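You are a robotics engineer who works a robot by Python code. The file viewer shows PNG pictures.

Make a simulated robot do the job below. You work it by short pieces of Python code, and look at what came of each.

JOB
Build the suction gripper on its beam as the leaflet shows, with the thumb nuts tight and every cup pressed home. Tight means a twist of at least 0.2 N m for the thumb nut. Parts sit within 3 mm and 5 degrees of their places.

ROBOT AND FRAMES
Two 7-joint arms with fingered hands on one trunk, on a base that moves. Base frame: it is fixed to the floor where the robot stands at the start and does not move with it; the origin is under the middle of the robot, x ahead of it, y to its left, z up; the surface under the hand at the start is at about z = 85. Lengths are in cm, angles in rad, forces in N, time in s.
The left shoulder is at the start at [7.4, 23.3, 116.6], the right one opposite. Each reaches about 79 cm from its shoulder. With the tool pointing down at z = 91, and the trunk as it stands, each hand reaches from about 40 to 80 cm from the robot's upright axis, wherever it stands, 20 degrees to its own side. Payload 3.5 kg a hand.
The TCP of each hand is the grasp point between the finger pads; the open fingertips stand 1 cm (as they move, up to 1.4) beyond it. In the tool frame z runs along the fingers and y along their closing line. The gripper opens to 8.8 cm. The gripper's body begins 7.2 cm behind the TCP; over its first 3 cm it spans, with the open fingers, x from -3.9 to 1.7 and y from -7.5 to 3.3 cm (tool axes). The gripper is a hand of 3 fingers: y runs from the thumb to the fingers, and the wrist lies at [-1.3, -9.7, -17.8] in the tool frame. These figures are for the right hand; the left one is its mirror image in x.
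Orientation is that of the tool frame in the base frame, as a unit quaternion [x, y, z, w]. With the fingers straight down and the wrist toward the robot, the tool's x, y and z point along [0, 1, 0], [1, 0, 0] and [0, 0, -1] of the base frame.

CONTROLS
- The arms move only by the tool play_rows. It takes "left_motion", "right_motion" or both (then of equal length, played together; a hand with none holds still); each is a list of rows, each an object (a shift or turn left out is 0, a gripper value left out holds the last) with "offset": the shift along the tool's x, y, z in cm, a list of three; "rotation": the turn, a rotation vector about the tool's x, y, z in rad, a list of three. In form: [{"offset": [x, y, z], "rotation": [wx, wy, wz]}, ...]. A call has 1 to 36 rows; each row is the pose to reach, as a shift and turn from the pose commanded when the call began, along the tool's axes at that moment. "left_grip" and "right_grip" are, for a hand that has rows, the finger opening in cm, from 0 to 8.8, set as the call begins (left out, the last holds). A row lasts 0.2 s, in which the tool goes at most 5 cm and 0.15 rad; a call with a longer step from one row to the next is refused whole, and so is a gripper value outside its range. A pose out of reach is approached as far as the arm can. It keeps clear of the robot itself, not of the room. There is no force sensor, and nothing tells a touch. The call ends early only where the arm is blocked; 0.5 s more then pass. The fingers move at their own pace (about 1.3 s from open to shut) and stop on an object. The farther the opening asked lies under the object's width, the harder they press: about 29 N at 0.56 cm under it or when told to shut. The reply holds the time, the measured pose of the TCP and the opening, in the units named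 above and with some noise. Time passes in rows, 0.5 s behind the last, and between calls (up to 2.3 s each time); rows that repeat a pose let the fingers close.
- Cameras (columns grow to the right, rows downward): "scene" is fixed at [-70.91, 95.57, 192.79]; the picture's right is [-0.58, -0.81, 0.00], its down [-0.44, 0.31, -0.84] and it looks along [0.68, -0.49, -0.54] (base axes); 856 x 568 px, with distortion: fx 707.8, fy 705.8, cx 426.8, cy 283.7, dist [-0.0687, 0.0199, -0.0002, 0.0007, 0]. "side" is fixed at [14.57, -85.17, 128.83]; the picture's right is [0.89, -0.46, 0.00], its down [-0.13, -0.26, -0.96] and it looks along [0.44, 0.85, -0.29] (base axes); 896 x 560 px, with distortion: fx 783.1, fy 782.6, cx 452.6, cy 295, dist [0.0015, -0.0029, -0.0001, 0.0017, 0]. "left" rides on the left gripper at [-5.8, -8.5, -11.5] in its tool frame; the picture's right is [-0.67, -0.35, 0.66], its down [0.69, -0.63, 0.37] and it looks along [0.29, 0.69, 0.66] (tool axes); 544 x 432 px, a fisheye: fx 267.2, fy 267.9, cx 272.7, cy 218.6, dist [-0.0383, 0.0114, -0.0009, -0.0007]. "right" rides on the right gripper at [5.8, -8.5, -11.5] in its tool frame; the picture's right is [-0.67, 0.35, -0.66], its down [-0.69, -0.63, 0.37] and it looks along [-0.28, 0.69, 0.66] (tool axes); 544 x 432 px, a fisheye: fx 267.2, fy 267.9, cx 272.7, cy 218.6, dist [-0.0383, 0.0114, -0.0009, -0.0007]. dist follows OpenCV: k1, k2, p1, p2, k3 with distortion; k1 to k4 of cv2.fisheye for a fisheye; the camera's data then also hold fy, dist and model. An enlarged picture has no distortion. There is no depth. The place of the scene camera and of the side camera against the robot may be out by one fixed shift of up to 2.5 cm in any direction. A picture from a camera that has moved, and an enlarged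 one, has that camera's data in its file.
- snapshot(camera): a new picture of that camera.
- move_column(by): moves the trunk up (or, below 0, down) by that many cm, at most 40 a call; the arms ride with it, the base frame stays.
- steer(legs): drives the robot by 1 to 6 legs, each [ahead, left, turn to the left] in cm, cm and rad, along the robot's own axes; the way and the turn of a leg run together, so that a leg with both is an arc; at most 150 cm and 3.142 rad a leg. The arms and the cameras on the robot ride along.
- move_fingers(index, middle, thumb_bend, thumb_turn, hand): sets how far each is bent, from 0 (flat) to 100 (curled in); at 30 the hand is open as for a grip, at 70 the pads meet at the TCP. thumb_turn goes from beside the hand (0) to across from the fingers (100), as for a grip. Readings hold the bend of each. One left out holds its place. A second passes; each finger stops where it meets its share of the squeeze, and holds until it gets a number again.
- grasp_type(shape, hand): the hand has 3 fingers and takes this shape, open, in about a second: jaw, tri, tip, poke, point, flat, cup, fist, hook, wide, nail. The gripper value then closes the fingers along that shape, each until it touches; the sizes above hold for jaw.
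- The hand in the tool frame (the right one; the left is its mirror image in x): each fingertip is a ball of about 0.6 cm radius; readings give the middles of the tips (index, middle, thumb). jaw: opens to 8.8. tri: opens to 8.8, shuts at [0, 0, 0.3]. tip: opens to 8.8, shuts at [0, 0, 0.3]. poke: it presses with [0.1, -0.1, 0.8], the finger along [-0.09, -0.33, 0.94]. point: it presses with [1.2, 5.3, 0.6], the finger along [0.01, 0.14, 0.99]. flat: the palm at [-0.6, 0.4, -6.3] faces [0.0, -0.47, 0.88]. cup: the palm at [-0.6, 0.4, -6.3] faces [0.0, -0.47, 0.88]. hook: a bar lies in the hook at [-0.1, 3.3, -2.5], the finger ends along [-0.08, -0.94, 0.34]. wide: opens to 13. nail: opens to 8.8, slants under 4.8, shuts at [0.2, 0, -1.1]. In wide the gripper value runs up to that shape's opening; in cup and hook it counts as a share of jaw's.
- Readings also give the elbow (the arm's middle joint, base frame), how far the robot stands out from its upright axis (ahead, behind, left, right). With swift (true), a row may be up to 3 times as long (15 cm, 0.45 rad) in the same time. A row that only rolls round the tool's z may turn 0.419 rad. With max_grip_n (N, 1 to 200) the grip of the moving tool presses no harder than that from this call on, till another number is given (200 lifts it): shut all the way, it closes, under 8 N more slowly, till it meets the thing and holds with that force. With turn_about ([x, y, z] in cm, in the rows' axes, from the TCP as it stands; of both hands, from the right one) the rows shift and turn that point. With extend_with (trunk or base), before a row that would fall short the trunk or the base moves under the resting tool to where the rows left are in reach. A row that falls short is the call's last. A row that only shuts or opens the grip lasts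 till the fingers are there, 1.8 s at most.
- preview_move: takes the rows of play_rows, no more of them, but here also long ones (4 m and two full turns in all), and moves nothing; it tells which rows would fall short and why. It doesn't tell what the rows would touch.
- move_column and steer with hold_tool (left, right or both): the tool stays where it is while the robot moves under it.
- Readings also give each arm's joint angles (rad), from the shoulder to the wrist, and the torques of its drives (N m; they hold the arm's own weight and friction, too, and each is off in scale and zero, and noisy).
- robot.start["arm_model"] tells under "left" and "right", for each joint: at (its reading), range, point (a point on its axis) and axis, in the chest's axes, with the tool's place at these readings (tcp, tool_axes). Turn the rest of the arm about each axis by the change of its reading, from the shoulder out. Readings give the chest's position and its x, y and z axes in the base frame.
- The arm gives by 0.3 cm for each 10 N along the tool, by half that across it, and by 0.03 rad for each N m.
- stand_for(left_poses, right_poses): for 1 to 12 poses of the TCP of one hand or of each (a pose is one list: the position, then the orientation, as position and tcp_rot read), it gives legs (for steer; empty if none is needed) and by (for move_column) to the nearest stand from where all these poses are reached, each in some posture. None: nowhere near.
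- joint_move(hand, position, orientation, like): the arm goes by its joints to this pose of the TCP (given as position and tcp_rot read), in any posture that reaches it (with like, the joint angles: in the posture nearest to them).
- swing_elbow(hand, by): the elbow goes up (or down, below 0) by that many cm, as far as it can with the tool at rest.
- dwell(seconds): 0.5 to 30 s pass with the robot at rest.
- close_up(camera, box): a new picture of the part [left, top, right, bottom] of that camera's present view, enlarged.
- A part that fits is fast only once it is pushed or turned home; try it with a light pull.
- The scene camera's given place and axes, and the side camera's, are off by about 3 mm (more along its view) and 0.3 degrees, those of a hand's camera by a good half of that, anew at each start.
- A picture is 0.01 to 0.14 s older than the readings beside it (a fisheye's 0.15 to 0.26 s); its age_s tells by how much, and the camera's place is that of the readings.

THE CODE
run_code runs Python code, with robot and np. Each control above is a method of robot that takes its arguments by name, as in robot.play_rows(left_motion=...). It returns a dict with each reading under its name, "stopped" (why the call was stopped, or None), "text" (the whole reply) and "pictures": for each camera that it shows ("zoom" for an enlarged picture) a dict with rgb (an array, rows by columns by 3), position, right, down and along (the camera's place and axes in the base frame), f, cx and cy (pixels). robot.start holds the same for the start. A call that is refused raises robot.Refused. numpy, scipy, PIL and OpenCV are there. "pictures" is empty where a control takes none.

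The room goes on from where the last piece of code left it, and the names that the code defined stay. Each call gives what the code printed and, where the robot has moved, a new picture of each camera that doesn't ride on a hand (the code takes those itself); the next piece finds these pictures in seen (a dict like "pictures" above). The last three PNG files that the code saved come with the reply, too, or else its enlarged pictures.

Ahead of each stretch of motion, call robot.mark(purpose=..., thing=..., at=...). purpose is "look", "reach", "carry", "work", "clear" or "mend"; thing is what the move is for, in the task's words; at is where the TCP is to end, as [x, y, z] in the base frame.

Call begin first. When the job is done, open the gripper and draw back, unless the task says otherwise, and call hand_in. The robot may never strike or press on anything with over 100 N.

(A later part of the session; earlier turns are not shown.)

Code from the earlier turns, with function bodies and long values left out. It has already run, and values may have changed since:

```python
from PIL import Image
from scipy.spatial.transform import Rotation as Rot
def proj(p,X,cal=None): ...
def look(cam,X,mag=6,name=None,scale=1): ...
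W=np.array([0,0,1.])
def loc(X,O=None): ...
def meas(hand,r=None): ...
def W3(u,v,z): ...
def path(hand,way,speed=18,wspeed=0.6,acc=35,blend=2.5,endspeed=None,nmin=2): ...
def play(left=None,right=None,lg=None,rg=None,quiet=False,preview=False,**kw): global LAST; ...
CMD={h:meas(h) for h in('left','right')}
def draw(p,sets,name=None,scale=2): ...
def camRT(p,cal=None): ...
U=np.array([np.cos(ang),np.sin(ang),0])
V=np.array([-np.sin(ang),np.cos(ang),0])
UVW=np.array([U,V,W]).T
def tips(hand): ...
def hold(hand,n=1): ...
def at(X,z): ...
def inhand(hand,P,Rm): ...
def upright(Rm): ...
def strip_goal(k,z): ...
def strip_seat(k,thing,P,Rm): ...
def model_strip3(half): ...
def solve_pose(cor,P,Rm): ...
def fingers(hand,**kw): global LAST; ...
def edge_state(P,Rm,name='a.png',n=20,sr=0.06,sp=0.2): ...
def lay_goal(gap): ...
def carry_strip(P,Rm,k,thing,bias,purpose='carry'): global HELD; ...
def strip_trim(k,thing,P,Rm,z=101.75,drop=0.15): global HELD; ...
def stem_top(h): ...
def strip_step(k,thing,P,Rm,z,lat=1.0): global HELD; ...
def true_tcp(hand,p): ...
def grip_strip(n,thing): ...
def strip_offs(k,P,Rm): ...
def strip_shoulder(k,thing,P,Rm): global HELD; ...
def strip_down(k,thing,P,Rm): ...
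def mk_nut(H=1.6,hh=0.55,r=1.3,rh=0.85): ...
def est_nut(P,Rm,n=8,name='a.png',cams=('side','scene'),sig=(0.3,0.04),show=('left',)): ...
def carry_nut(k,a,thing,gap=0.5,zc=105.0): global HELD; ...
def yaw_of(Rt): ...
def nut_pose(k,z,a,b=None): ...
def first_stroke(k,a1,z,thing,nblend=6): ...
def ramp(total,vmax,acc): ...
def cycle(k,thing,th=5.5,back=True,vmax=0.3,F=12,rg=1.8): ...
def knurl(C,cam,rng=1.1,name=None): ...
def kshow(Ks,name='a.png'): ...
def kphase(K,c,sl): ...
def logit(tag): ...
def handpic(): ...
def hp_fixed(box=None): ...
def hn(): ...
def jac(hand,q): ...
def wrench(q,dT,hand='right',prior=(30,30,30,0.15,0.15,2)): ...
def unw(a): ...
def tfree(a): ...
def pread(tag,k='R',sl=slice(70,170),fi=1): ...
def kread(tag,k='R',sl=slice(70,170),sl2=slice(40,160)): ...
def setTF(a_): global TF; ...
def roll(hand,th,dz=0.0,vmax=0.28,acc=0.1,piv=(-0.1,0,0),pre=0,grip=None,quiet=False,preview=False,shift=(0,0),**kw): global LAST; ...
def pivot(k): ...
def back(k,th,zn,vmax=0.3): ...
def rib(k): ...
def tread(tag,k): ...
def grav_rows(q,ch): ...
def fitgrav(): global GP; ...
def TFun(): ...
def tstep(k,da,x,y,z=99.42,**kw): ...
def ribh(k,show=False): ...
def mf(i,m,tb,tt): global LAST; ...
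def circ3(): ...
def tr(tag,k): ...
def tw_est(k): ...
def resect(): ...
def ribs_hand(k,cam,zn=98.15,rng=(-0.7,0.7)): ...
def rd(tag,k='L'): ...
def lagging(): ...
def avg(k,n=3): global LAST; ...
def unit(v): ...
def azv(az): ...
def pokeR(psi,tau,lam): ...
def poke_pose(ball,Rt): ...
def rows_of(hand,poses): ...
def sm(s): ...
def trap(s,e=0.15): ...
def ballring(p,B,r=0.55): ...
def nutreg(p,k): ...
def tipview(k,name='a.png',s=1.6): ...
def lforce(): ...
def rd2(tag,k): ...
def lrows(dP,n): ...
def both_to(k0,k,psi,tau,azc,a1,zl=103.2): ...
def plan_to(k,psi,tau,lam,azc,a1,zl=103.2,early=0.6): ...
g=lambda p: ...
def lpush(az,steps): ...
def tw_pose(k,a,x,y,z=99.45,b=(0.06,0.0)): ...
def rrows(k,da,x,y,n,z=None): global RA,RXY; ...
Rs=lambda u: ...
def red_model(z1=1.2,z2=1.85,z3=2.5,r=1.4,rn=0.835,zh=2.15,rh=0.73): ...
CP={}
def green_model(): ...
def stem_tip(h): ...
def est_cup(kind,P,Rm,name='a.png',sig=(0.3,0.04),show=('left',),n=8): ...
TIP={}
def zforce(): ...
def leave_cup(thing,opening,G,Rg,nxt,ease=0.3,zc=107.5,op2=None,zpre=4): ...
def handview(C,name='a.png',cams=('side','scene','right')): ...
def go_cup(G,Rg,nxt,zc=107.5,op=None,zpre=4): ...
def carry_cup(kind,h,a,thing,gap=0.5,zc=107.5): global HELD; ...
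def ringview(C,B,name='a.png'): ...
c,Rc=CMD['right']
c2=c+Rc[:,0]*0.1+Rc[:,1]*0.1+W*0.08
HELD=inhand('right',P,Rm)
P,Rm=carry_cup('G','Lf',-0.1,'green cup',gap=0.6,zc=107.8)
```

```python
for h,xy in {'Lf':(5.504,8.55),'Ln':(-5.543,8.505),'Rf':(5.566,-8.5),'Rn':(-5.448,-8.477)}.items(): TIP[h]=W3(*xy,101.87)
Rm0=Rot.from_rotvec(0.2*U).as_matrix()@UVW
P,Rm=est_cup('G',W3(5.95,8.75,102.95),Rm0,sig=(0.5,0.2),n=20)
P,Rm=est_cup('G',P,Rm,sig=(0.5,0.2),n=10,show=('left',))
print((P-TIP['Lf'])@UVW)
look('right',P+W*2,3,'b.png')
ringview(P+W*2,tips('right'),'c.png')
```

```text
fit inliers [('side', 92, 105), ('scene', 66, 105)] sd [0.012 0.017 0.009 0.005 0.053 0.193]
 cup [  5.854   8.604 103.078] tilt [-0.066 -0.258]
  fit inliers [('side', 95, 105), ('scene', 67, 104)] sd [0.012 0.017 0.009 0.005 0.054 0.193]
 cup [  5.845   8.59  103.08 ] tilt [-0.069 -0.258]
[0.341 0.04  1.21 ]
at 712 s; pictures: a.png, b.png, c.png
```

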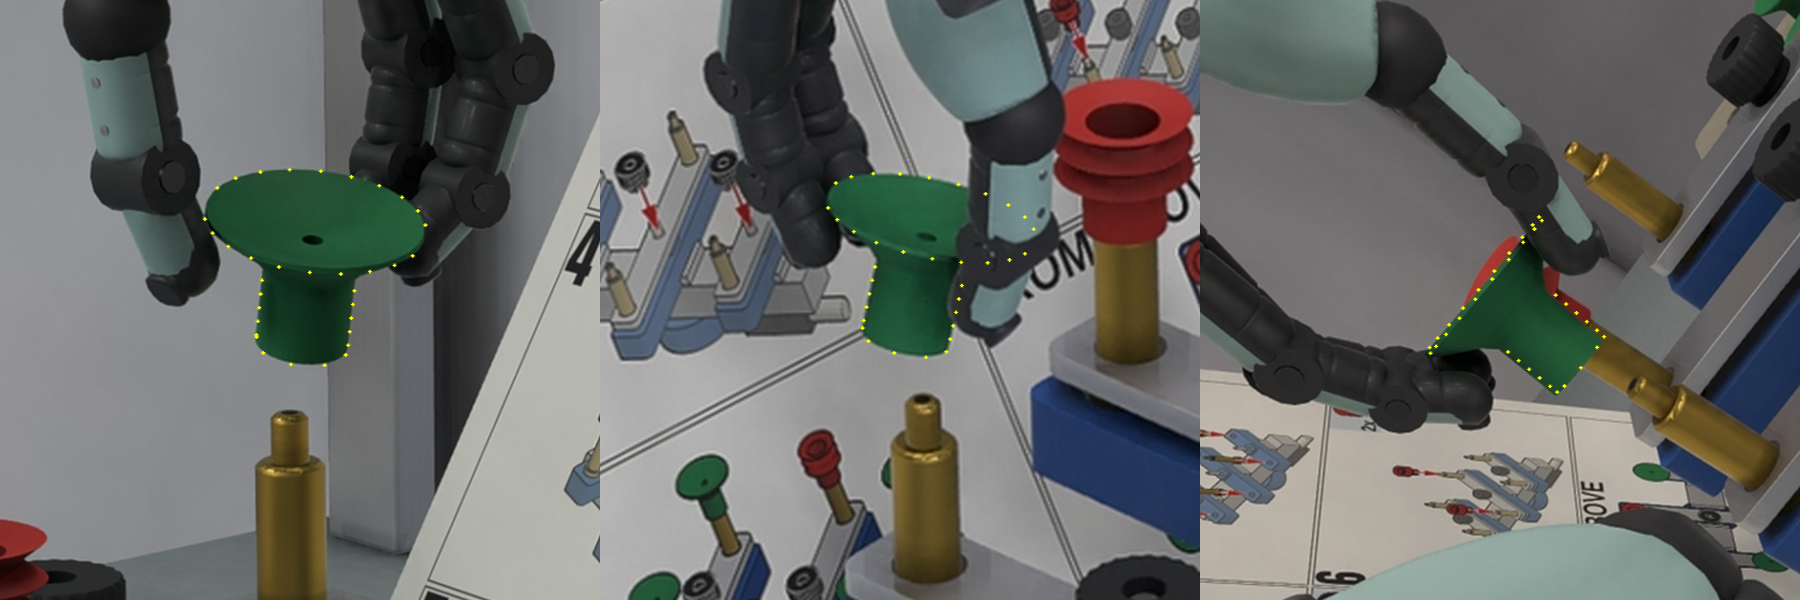

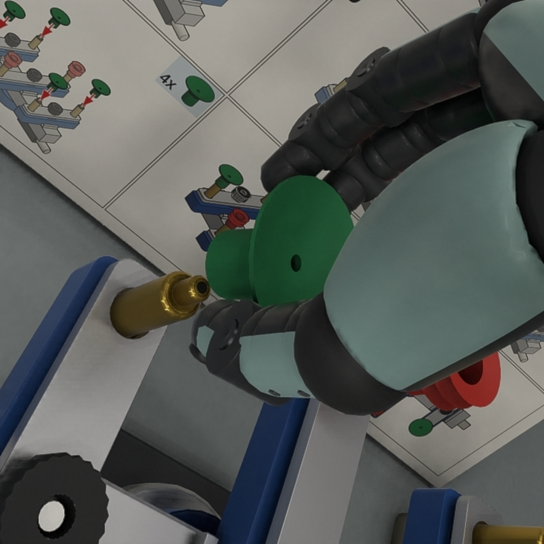

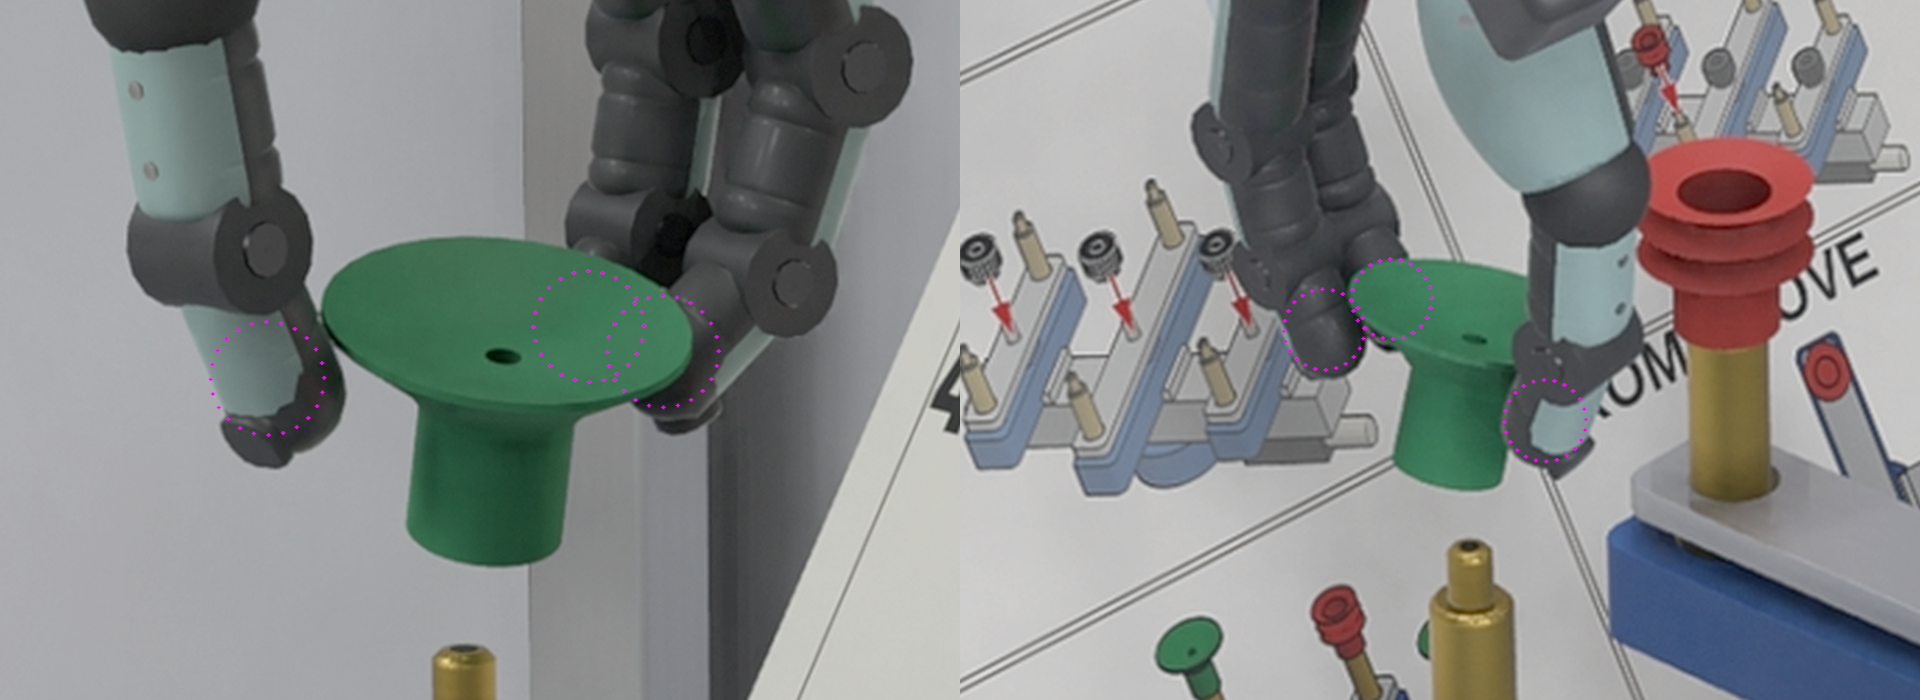

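```python
c,Rc=CMD['right']; Pg=TIP['Lf']+0.2*W-0.03*V; d=Pg-P
robot.mark(purpose='carry',thing='green cup',at=(c+d).tolist())
play(right=path('right',[(c+d,Rc)],speed=1.5,acc=2))
P,Rm=est_cup('G',Pg,Rm,sig=(0.4,0.15),n=14)
print((P-TIP['Lf'])@UVW)
```

```text
right loc [  5.25    8.603 104.22 ] meas-cmd [ 0.006 -0.053  0.014] rot [-0.005  0.004  0.003] open 3.19 tips [[0.47, 2.16, 0.24], [-0.91, 2.19, 0.29], [0.04, -2.24, 0.2]] q [2.059, 0.548, -1.539, 1.59, -2.346, 1.66, -2.011]
  fit inliers [('side', 97, 105), ('scene', 70, 105)] sd [0.012 0.018 0.009 0.005 0.042 0.144]
 cup [  5.527   8.433 102.101] tilt [-0.07  -0.266]
[ 0.023 -0.117  0.231]
at 714 s; pictures: scene, side, a.png
```

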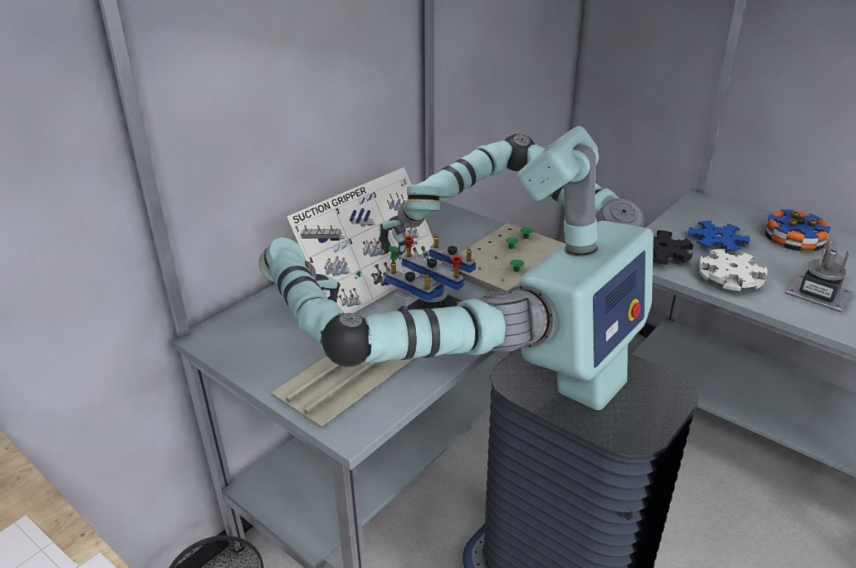

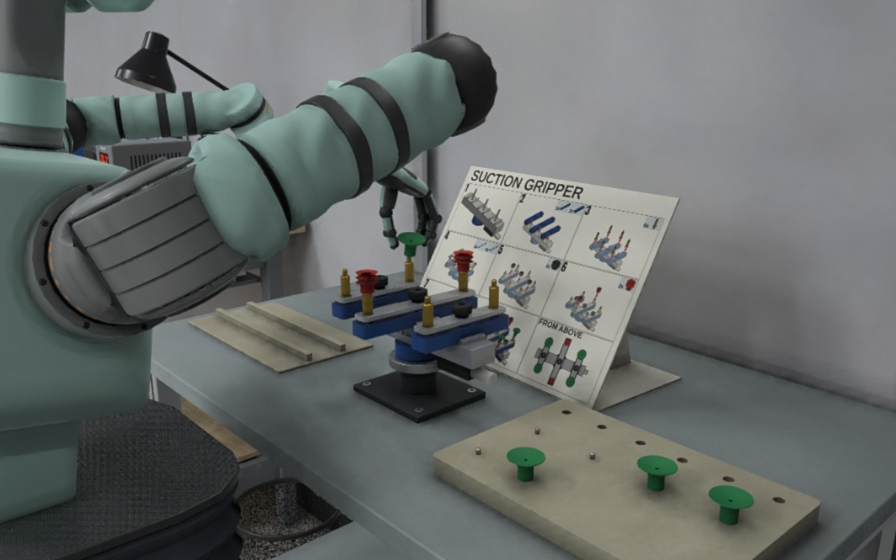

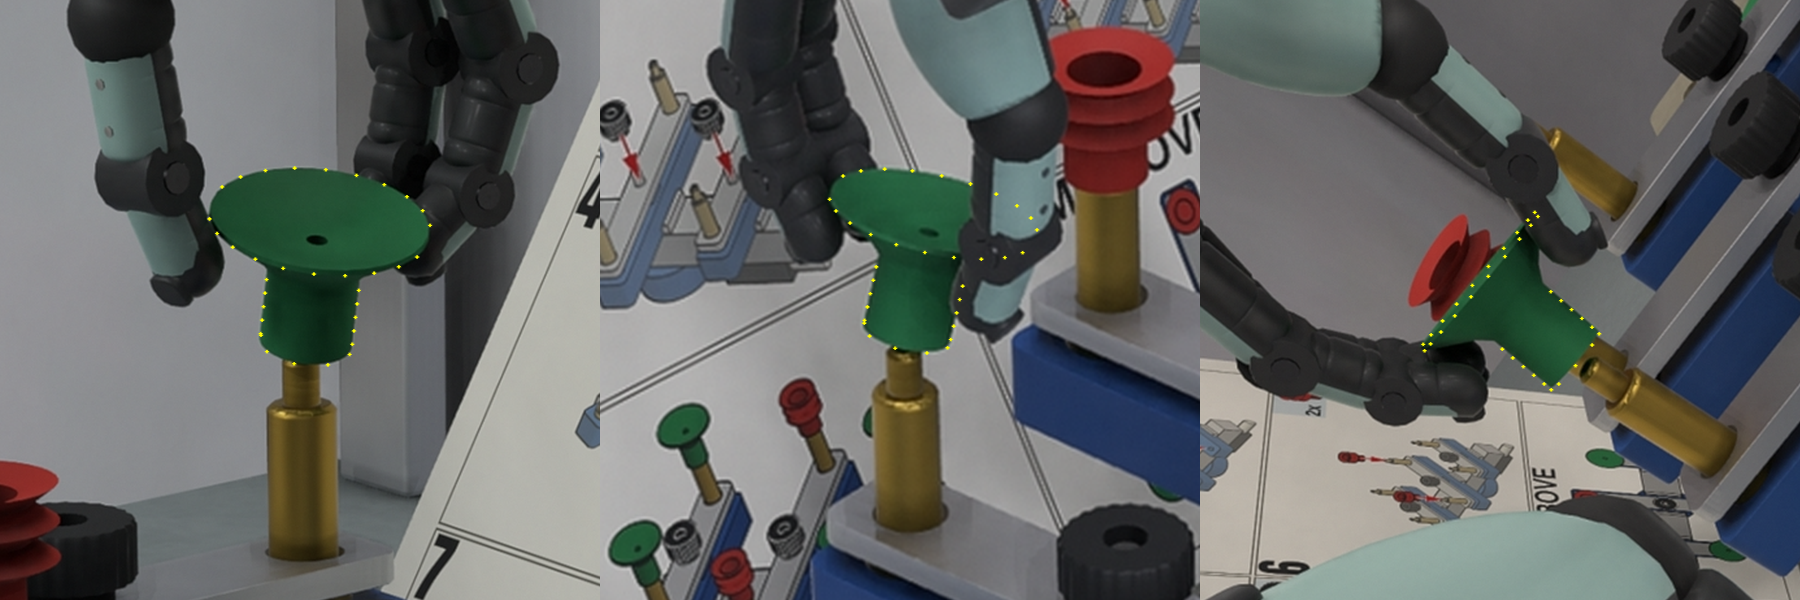

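```python
c,Rc=CMD['right']; d=0.13*V-0.02*U-0.43*W
robot.mark(purpose='carry',thing='green cup',at=(c+d).tolist())
play(right=[(c+0.1*V-0.1*W,Rc),(c+0.13*V-0.27*W-0.02*U,Rc),(c+d,Rc)])
P,Rm=est_cup('G',P+d,Rm,sig=(0.4,0.15),n=14)
print((P-TIP['Lf'])@UVW)
```

```text
right loc [  5.244   8.698 103.8  ] meas-cmd [ 0.02  -0.088  0.024] rot [-0.006  0.001  0.003] open 3.19 tips [[0.47, 2.16, 0.24], [-0.91, 2.19, 0.29], [0.04, -2.24, 0.2]] q [2.054, 0.539, -1.541, 1.588, -2.349, 1.656, -2.004]
  fit inliers [('side', 96, 105), ('scene', 65, 105)] sd [0.012 0.018 0.01  0.005 0.039 0.145]
 cup [  5.495   8.569 101.757] tilt [-0.066 -0.251]
[-0.009  0.019 -0.113]
at 714 s; pictures: scene, side, a.png
```

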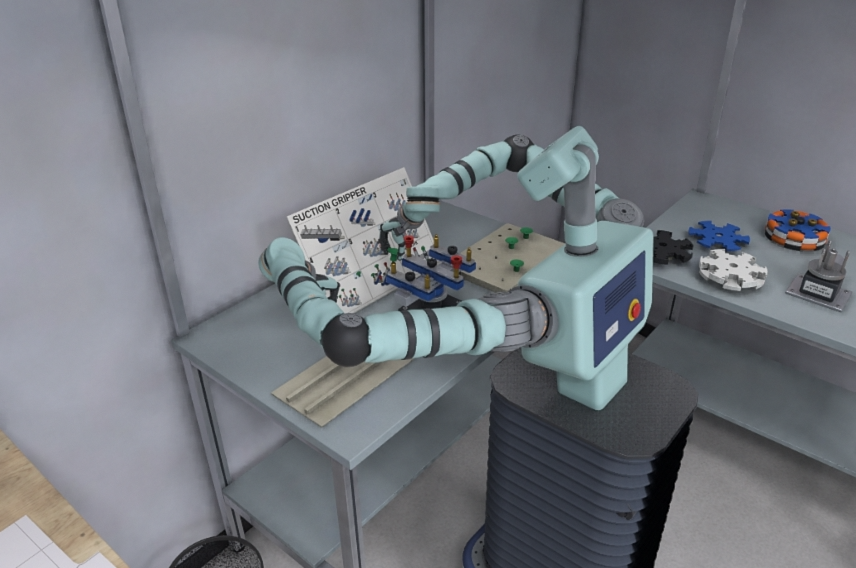

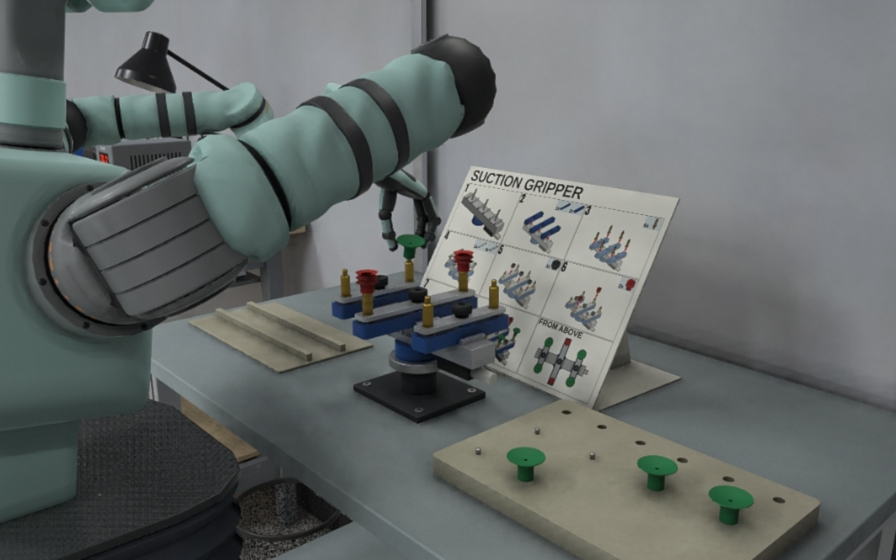

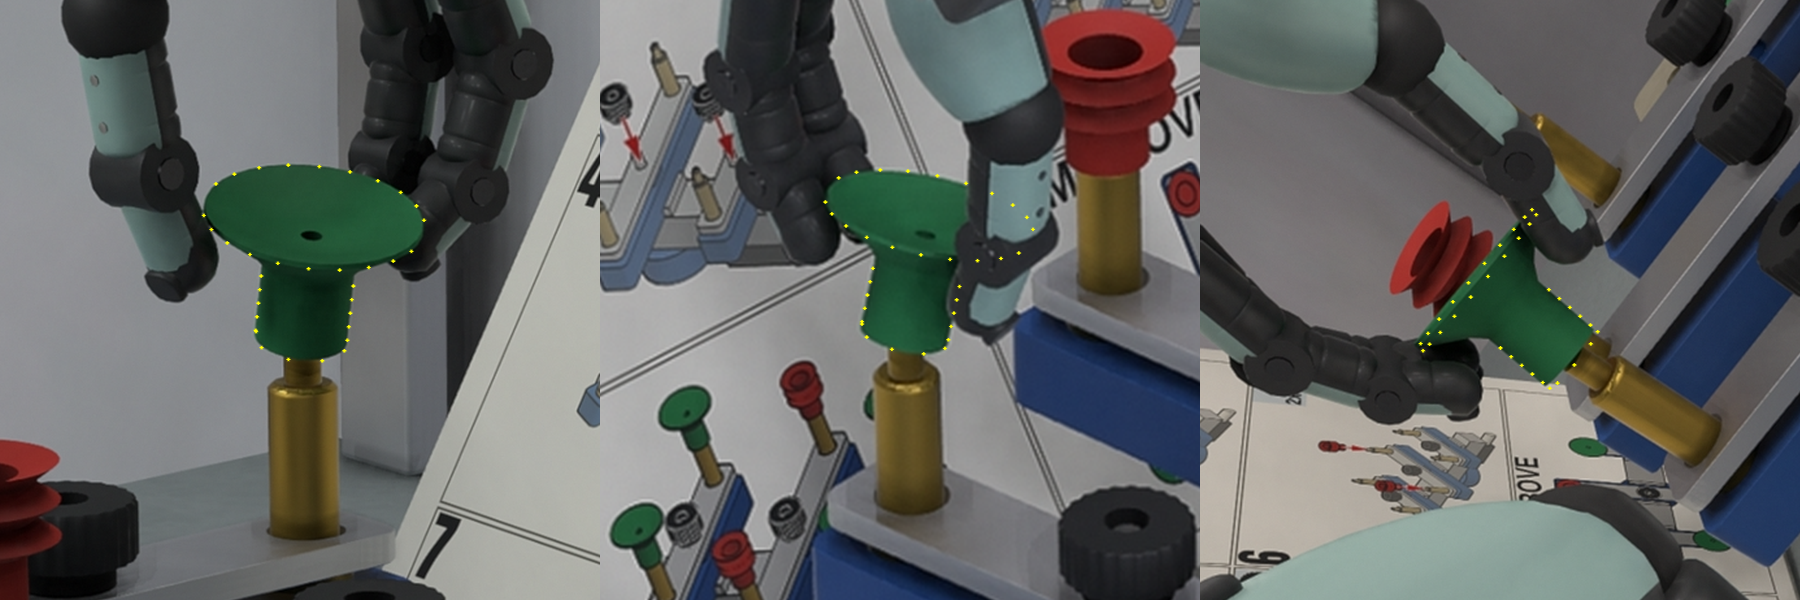

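```python
c,Rc=CMD['right']; e=0.64*V+0.17*U
robot.mark(purpose='carry',thing='green cup',at=(c+e-0.5*W).tolist())
play(right=[(c+e*s-W*z,Rc) for s,z in [(0.03,0.1),(0.15,0.16),(0.35,0.21),(0.55,0.26),(0.75,0.32),(0.92,0.4),(1,0.5)]])
P,Rm=est_cup('G',P-0.45*W,upright(Rm),sig=(0.4,0.15),n=14)
print((P-TIP['Lf'])@UVW,zforce())
```

```text
right loc [  5.411   9.409 103.23 ] meas-cmd [ 0.017 -0.017 -0.046] rot [-0.005  0.004  0.003] open 3.19 tips [[0.47, 2.16, 0.24], [-0.91, 2.19, 0.29], [0.04, -2.24, 0.2]] q [2.049, 0.515, -1.546, 1.566, -2.353, 1.649, -1.998]
  fit inliers [('side', 91, 105), ('scene', 60, 103)] sd [0.012 0.019 0.008 0.005 0.006 0.15 ]
 cup [  5.503   8.57  101.121] tilt [ 0.001 -0.004]
[-0.001  0.02  -0.749] [ 0.7 -0.1 -0.5]
at 716 s; pictures: scene, side, a.png
```

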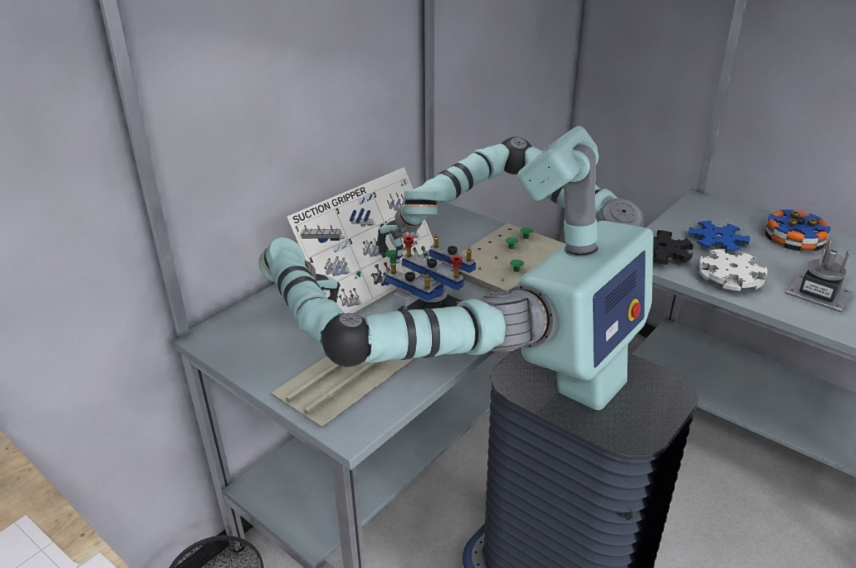

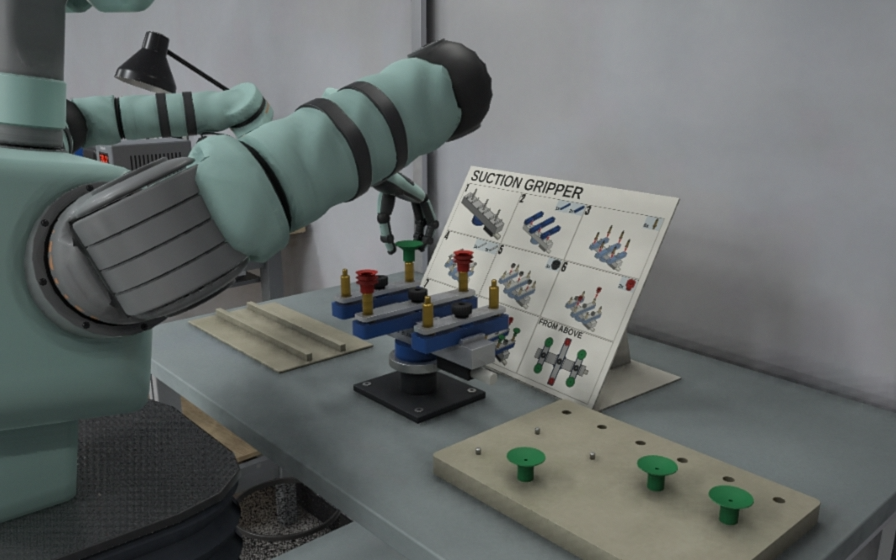

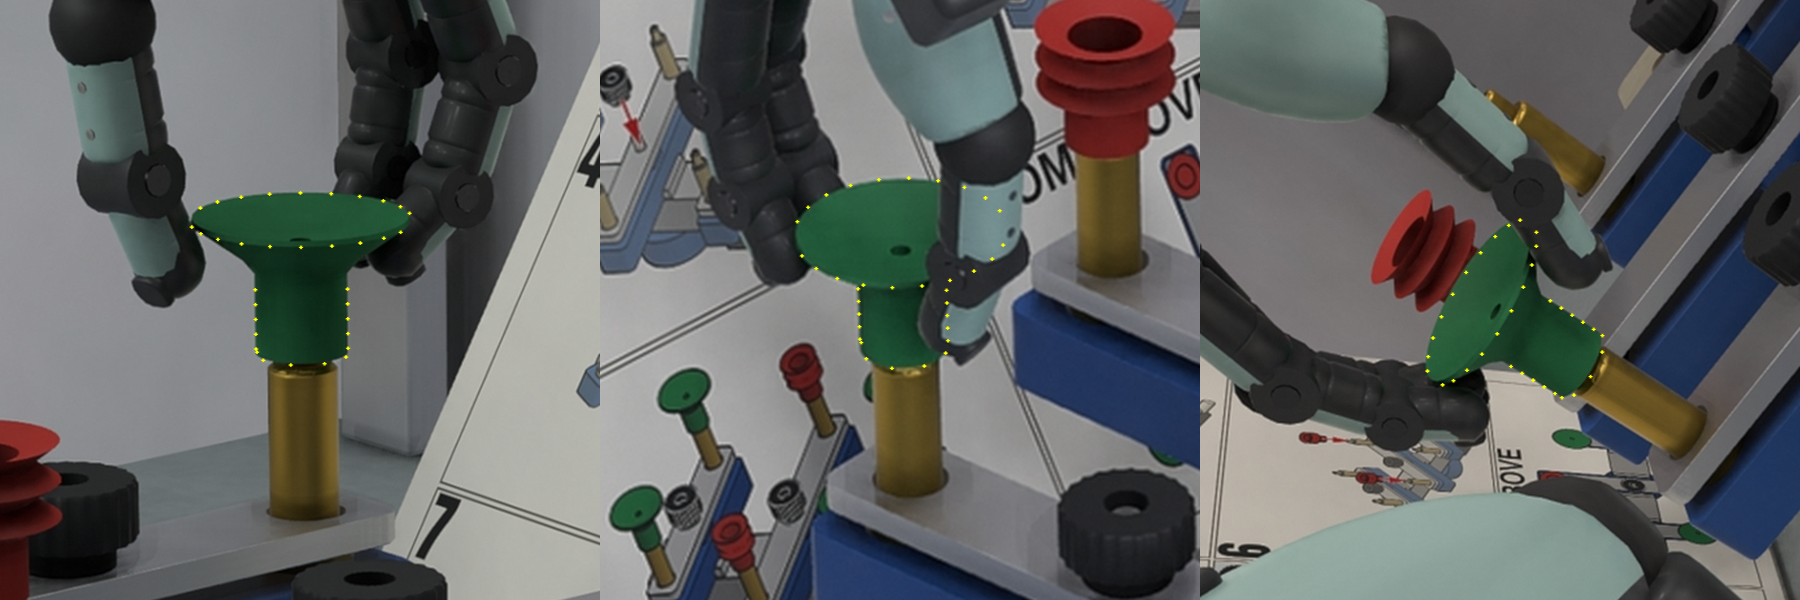

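```python
c,Rc=CMD['right']; Pm,Rt=meas('right')
G=at(P,102.1)+Rc[:,0]*0.15-Rc[:,1]*0.19; d=G-Pm; print(d@UVW)
robot.mark(purpose='reach',thing='green cup',at=G.tolist())
play(right=path('right',[(c+d,Rc)],speed=3,acc=6))
play(right=hold('right'),rg=1.0,max_grip_n=12)
P,Rm=est_cup('G',P-0.08*W,Rm,n=10)
print((P-TIP['Lf'])@UVW,zforce())
ringview(P+W*2,tips('right'),'c.png')
```

```text
[-0.082 -0.67  -1.13 ]
right loc [  5.394   8.72  102.4  ] meas-cmd [ 0.082 -0.036  0.254] rot [-0.005  0.004  0.003] open 3.29 tips [[0.55, 2.15, 0.33], [-0.91, 2.19, 0.29], [0.04, -2.24, 0.2]] q [2.028, 0.529, -1.557, 1.593, -2.37, 1.635, -1.974]
right loc [  5.394   8.72  102.4  ] meas-cmd [ 0.082 -0.036  0.254] rot [-0.005  0.004  0.003] open 2.14 tips [[0.52, 1.38, 0.3], [-0.94, 1.27, 0.27], [0.0, -1.54, 0.04]] q [2.028, 0.529, -1.557, 1.593, -2.37, 1.635, -1.974]
  fit inliers [('side', 73, 105), ('scene', 53, 103)] sd [0.015 0.022 0.009 0.005 0.007 0.04 ]
 cup [  5.508   8.592 101.139] tilt [ 0.012 -0.024]
[ 0.004  0.042 -0.731] [0.4 0.1 0. ]
at 719 s; pictures: scene, side, a.png, c.png
```

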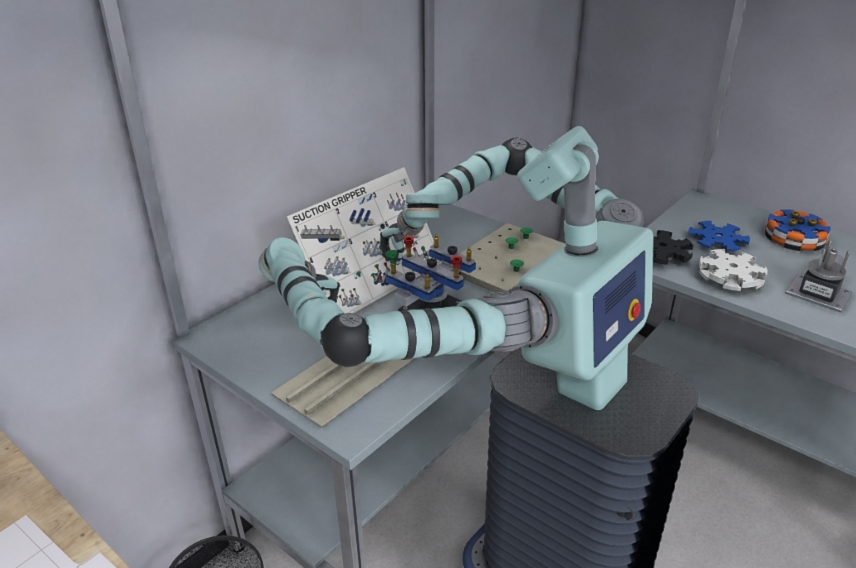

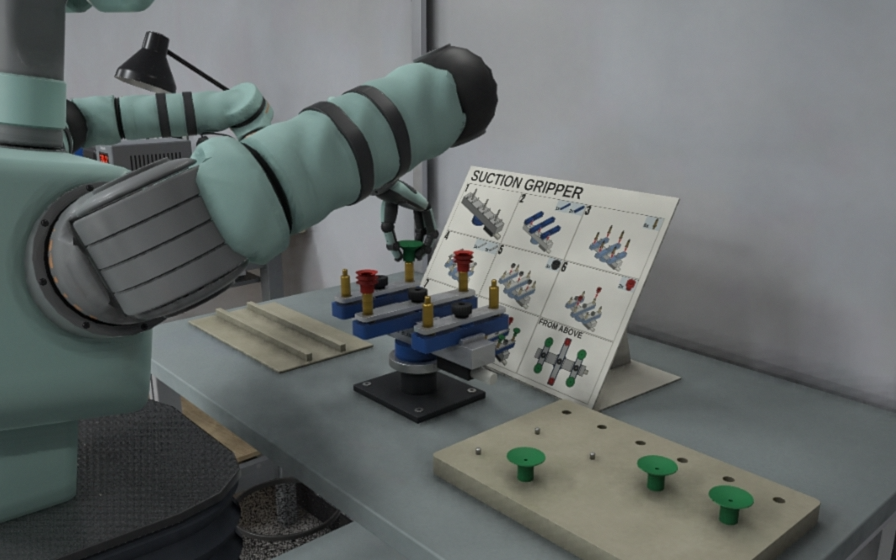

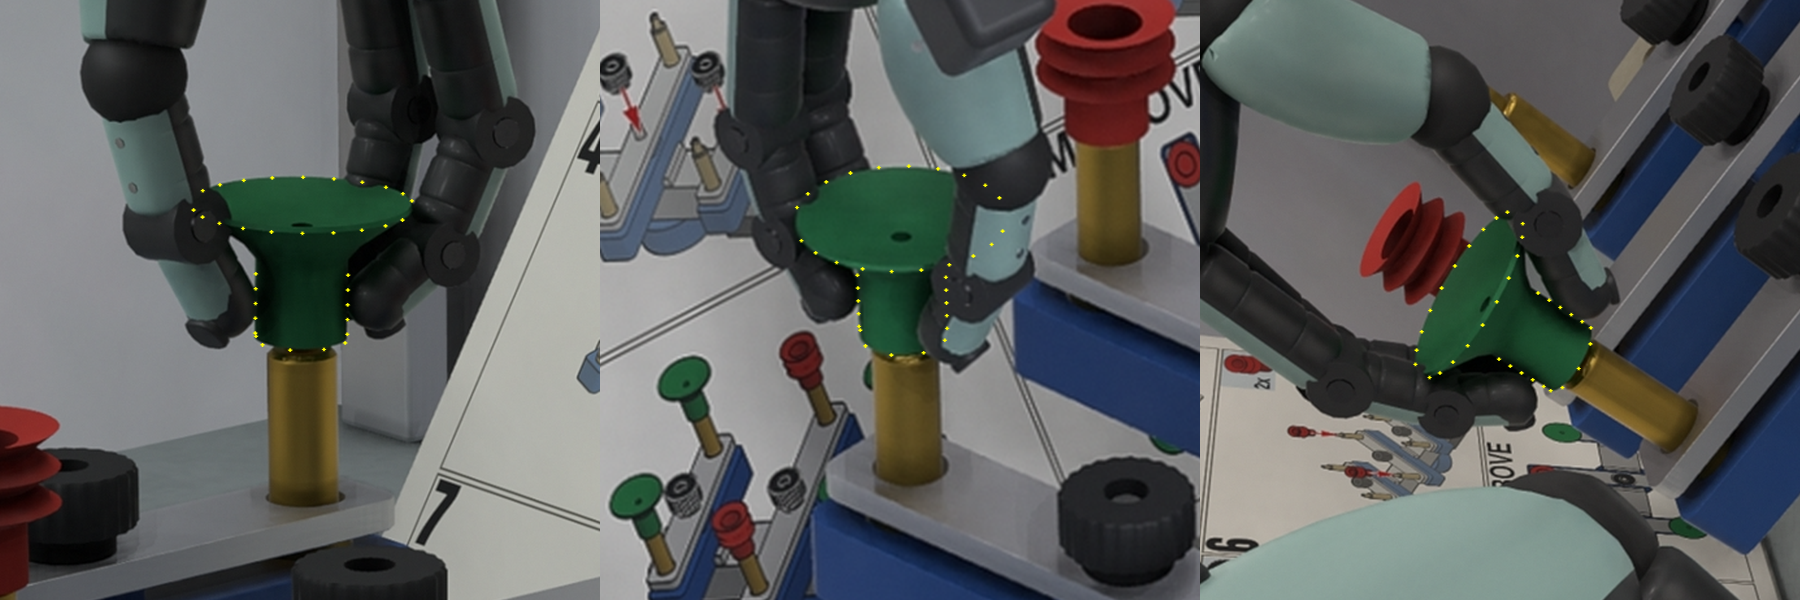

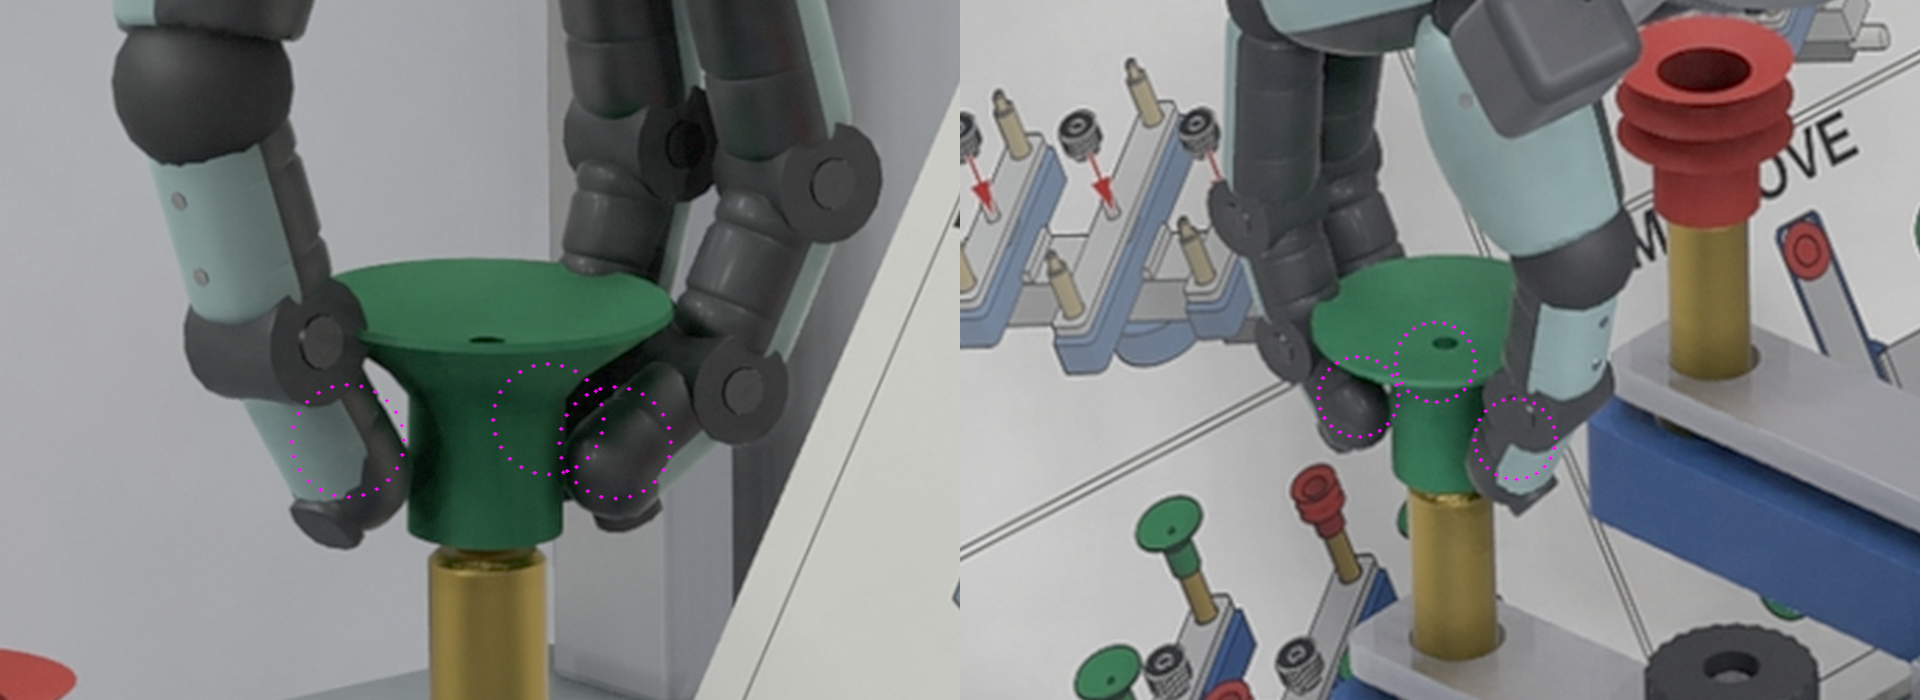

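```python
HG=inhand('right',P,Rm); print(HG[0])
c,Rc=CMD['right']
robot.mark(purpose='work',thing='green cup',at=(c-W*0.8).tolist())
play(right=path('right',[(c-W*0.8,Rc)],speed=1.5,acc=3),max_grip_n=20)
print(zforce())
P,Rm=est_cup('G',at(P,100.98),Rm,n=10)
print((P-TIP['Lf'])@UVW)
```

```text
[-0.11   0.129  1.261]
right loc [  5.244   8.894 101.7  ] meas-cmd [-0.068  0.139  0.354] rot [-0.005 -0.003  0.004] open 1.93 tips [[0.49, 1.21, 0.24], [-0.87, 1.17, 0.22], [0.07, -1.06, -0.04]] q [2.021, 0.524, -1.564, 1.597, -2.382, 1.63, -1.96]
[-0.   1.2 -8.6]
  fit inliers [('side', 59, 105), ('scene', 53, 103)] sd [0.017 0.021 0.009 0.005 0.007 0.04 ]
 cup [  5.511   8.592 100.933] tilt [ 0.026 -0.022]
[ 0.007  0.042 -0.937]
at 720 s; pictures: scene, side, a.png
```

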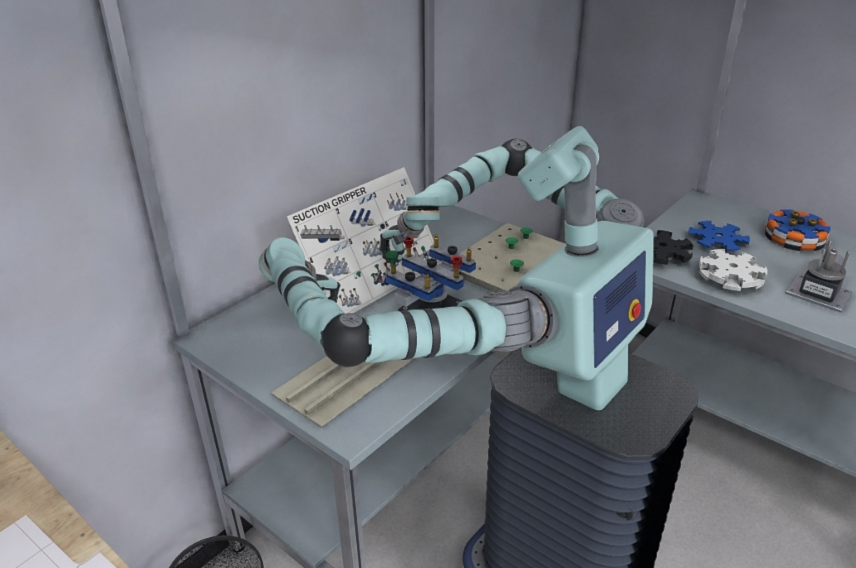

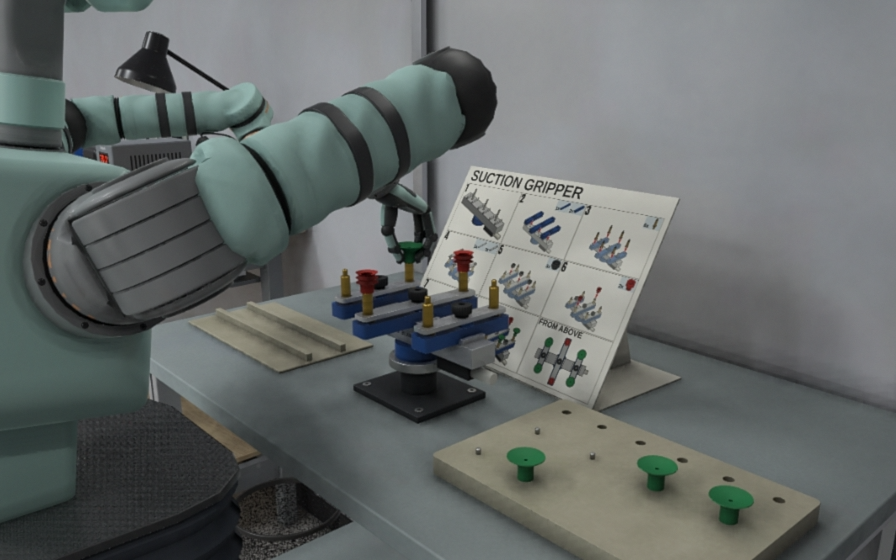

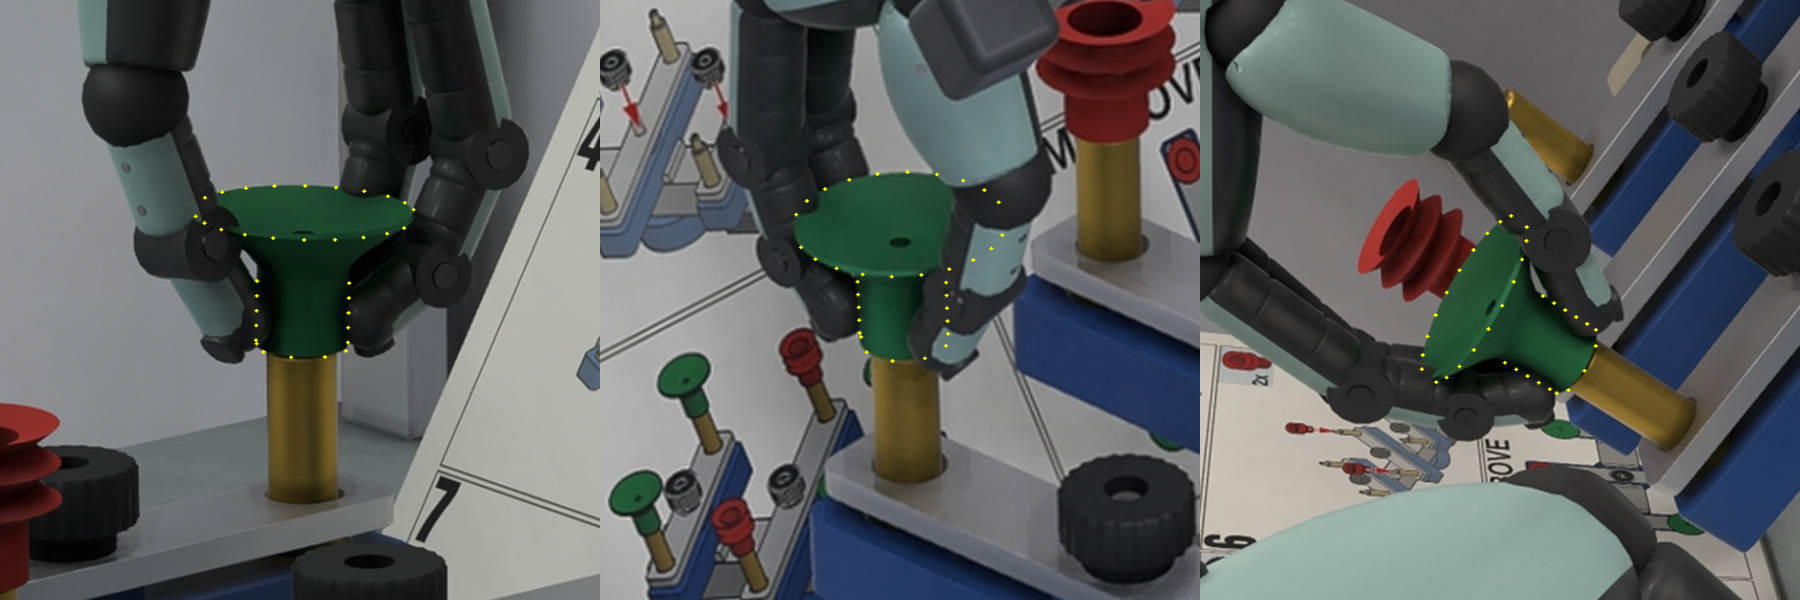

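```python
c,Rc=CMD['right']; Ph=P.copy()
robot.mark(purpose='work',thing='green cup',at=(c+W*0.7).tolist())
play(right=path('right',[(c+W*0.7,Rc)],speed=2.5,acc=5))
print(zforce())
P,Rm=est_cup('G',P+W*0.05,Rm,n=10)
print((P-TIP['Lf'])@UVW, (P-Ph)@UVW)
```

```text
right loc [  5.281   8.802 101.93 ] meas-cmd [-0.031  0.046 -0.116] rot [-0.008  0.002  0.   ] open 1.9 tips [[0.52, 1.27, 0.17], [-0.87, 1.17, 0.22], [0.02, -1.2, 0.11]] q [2.026, 0.529, -1.564, 1.599, -2.377, 1.632, -1.963]
[ 1.5 -1.4  4.4]
  fit inliers [('side', 61, 105), ('scene', 52, 103)] sd [0.017 0.021 0.009 0.005 0.007 0.04 ]
 cup [  5.522   8.566 100.937] tilt [ 0.025 -0.023]
[ 0.018  0.016 -0.933] [ 0.011 -0.027  0.004]
at 721 s; pictures: scene, side, a.png
```

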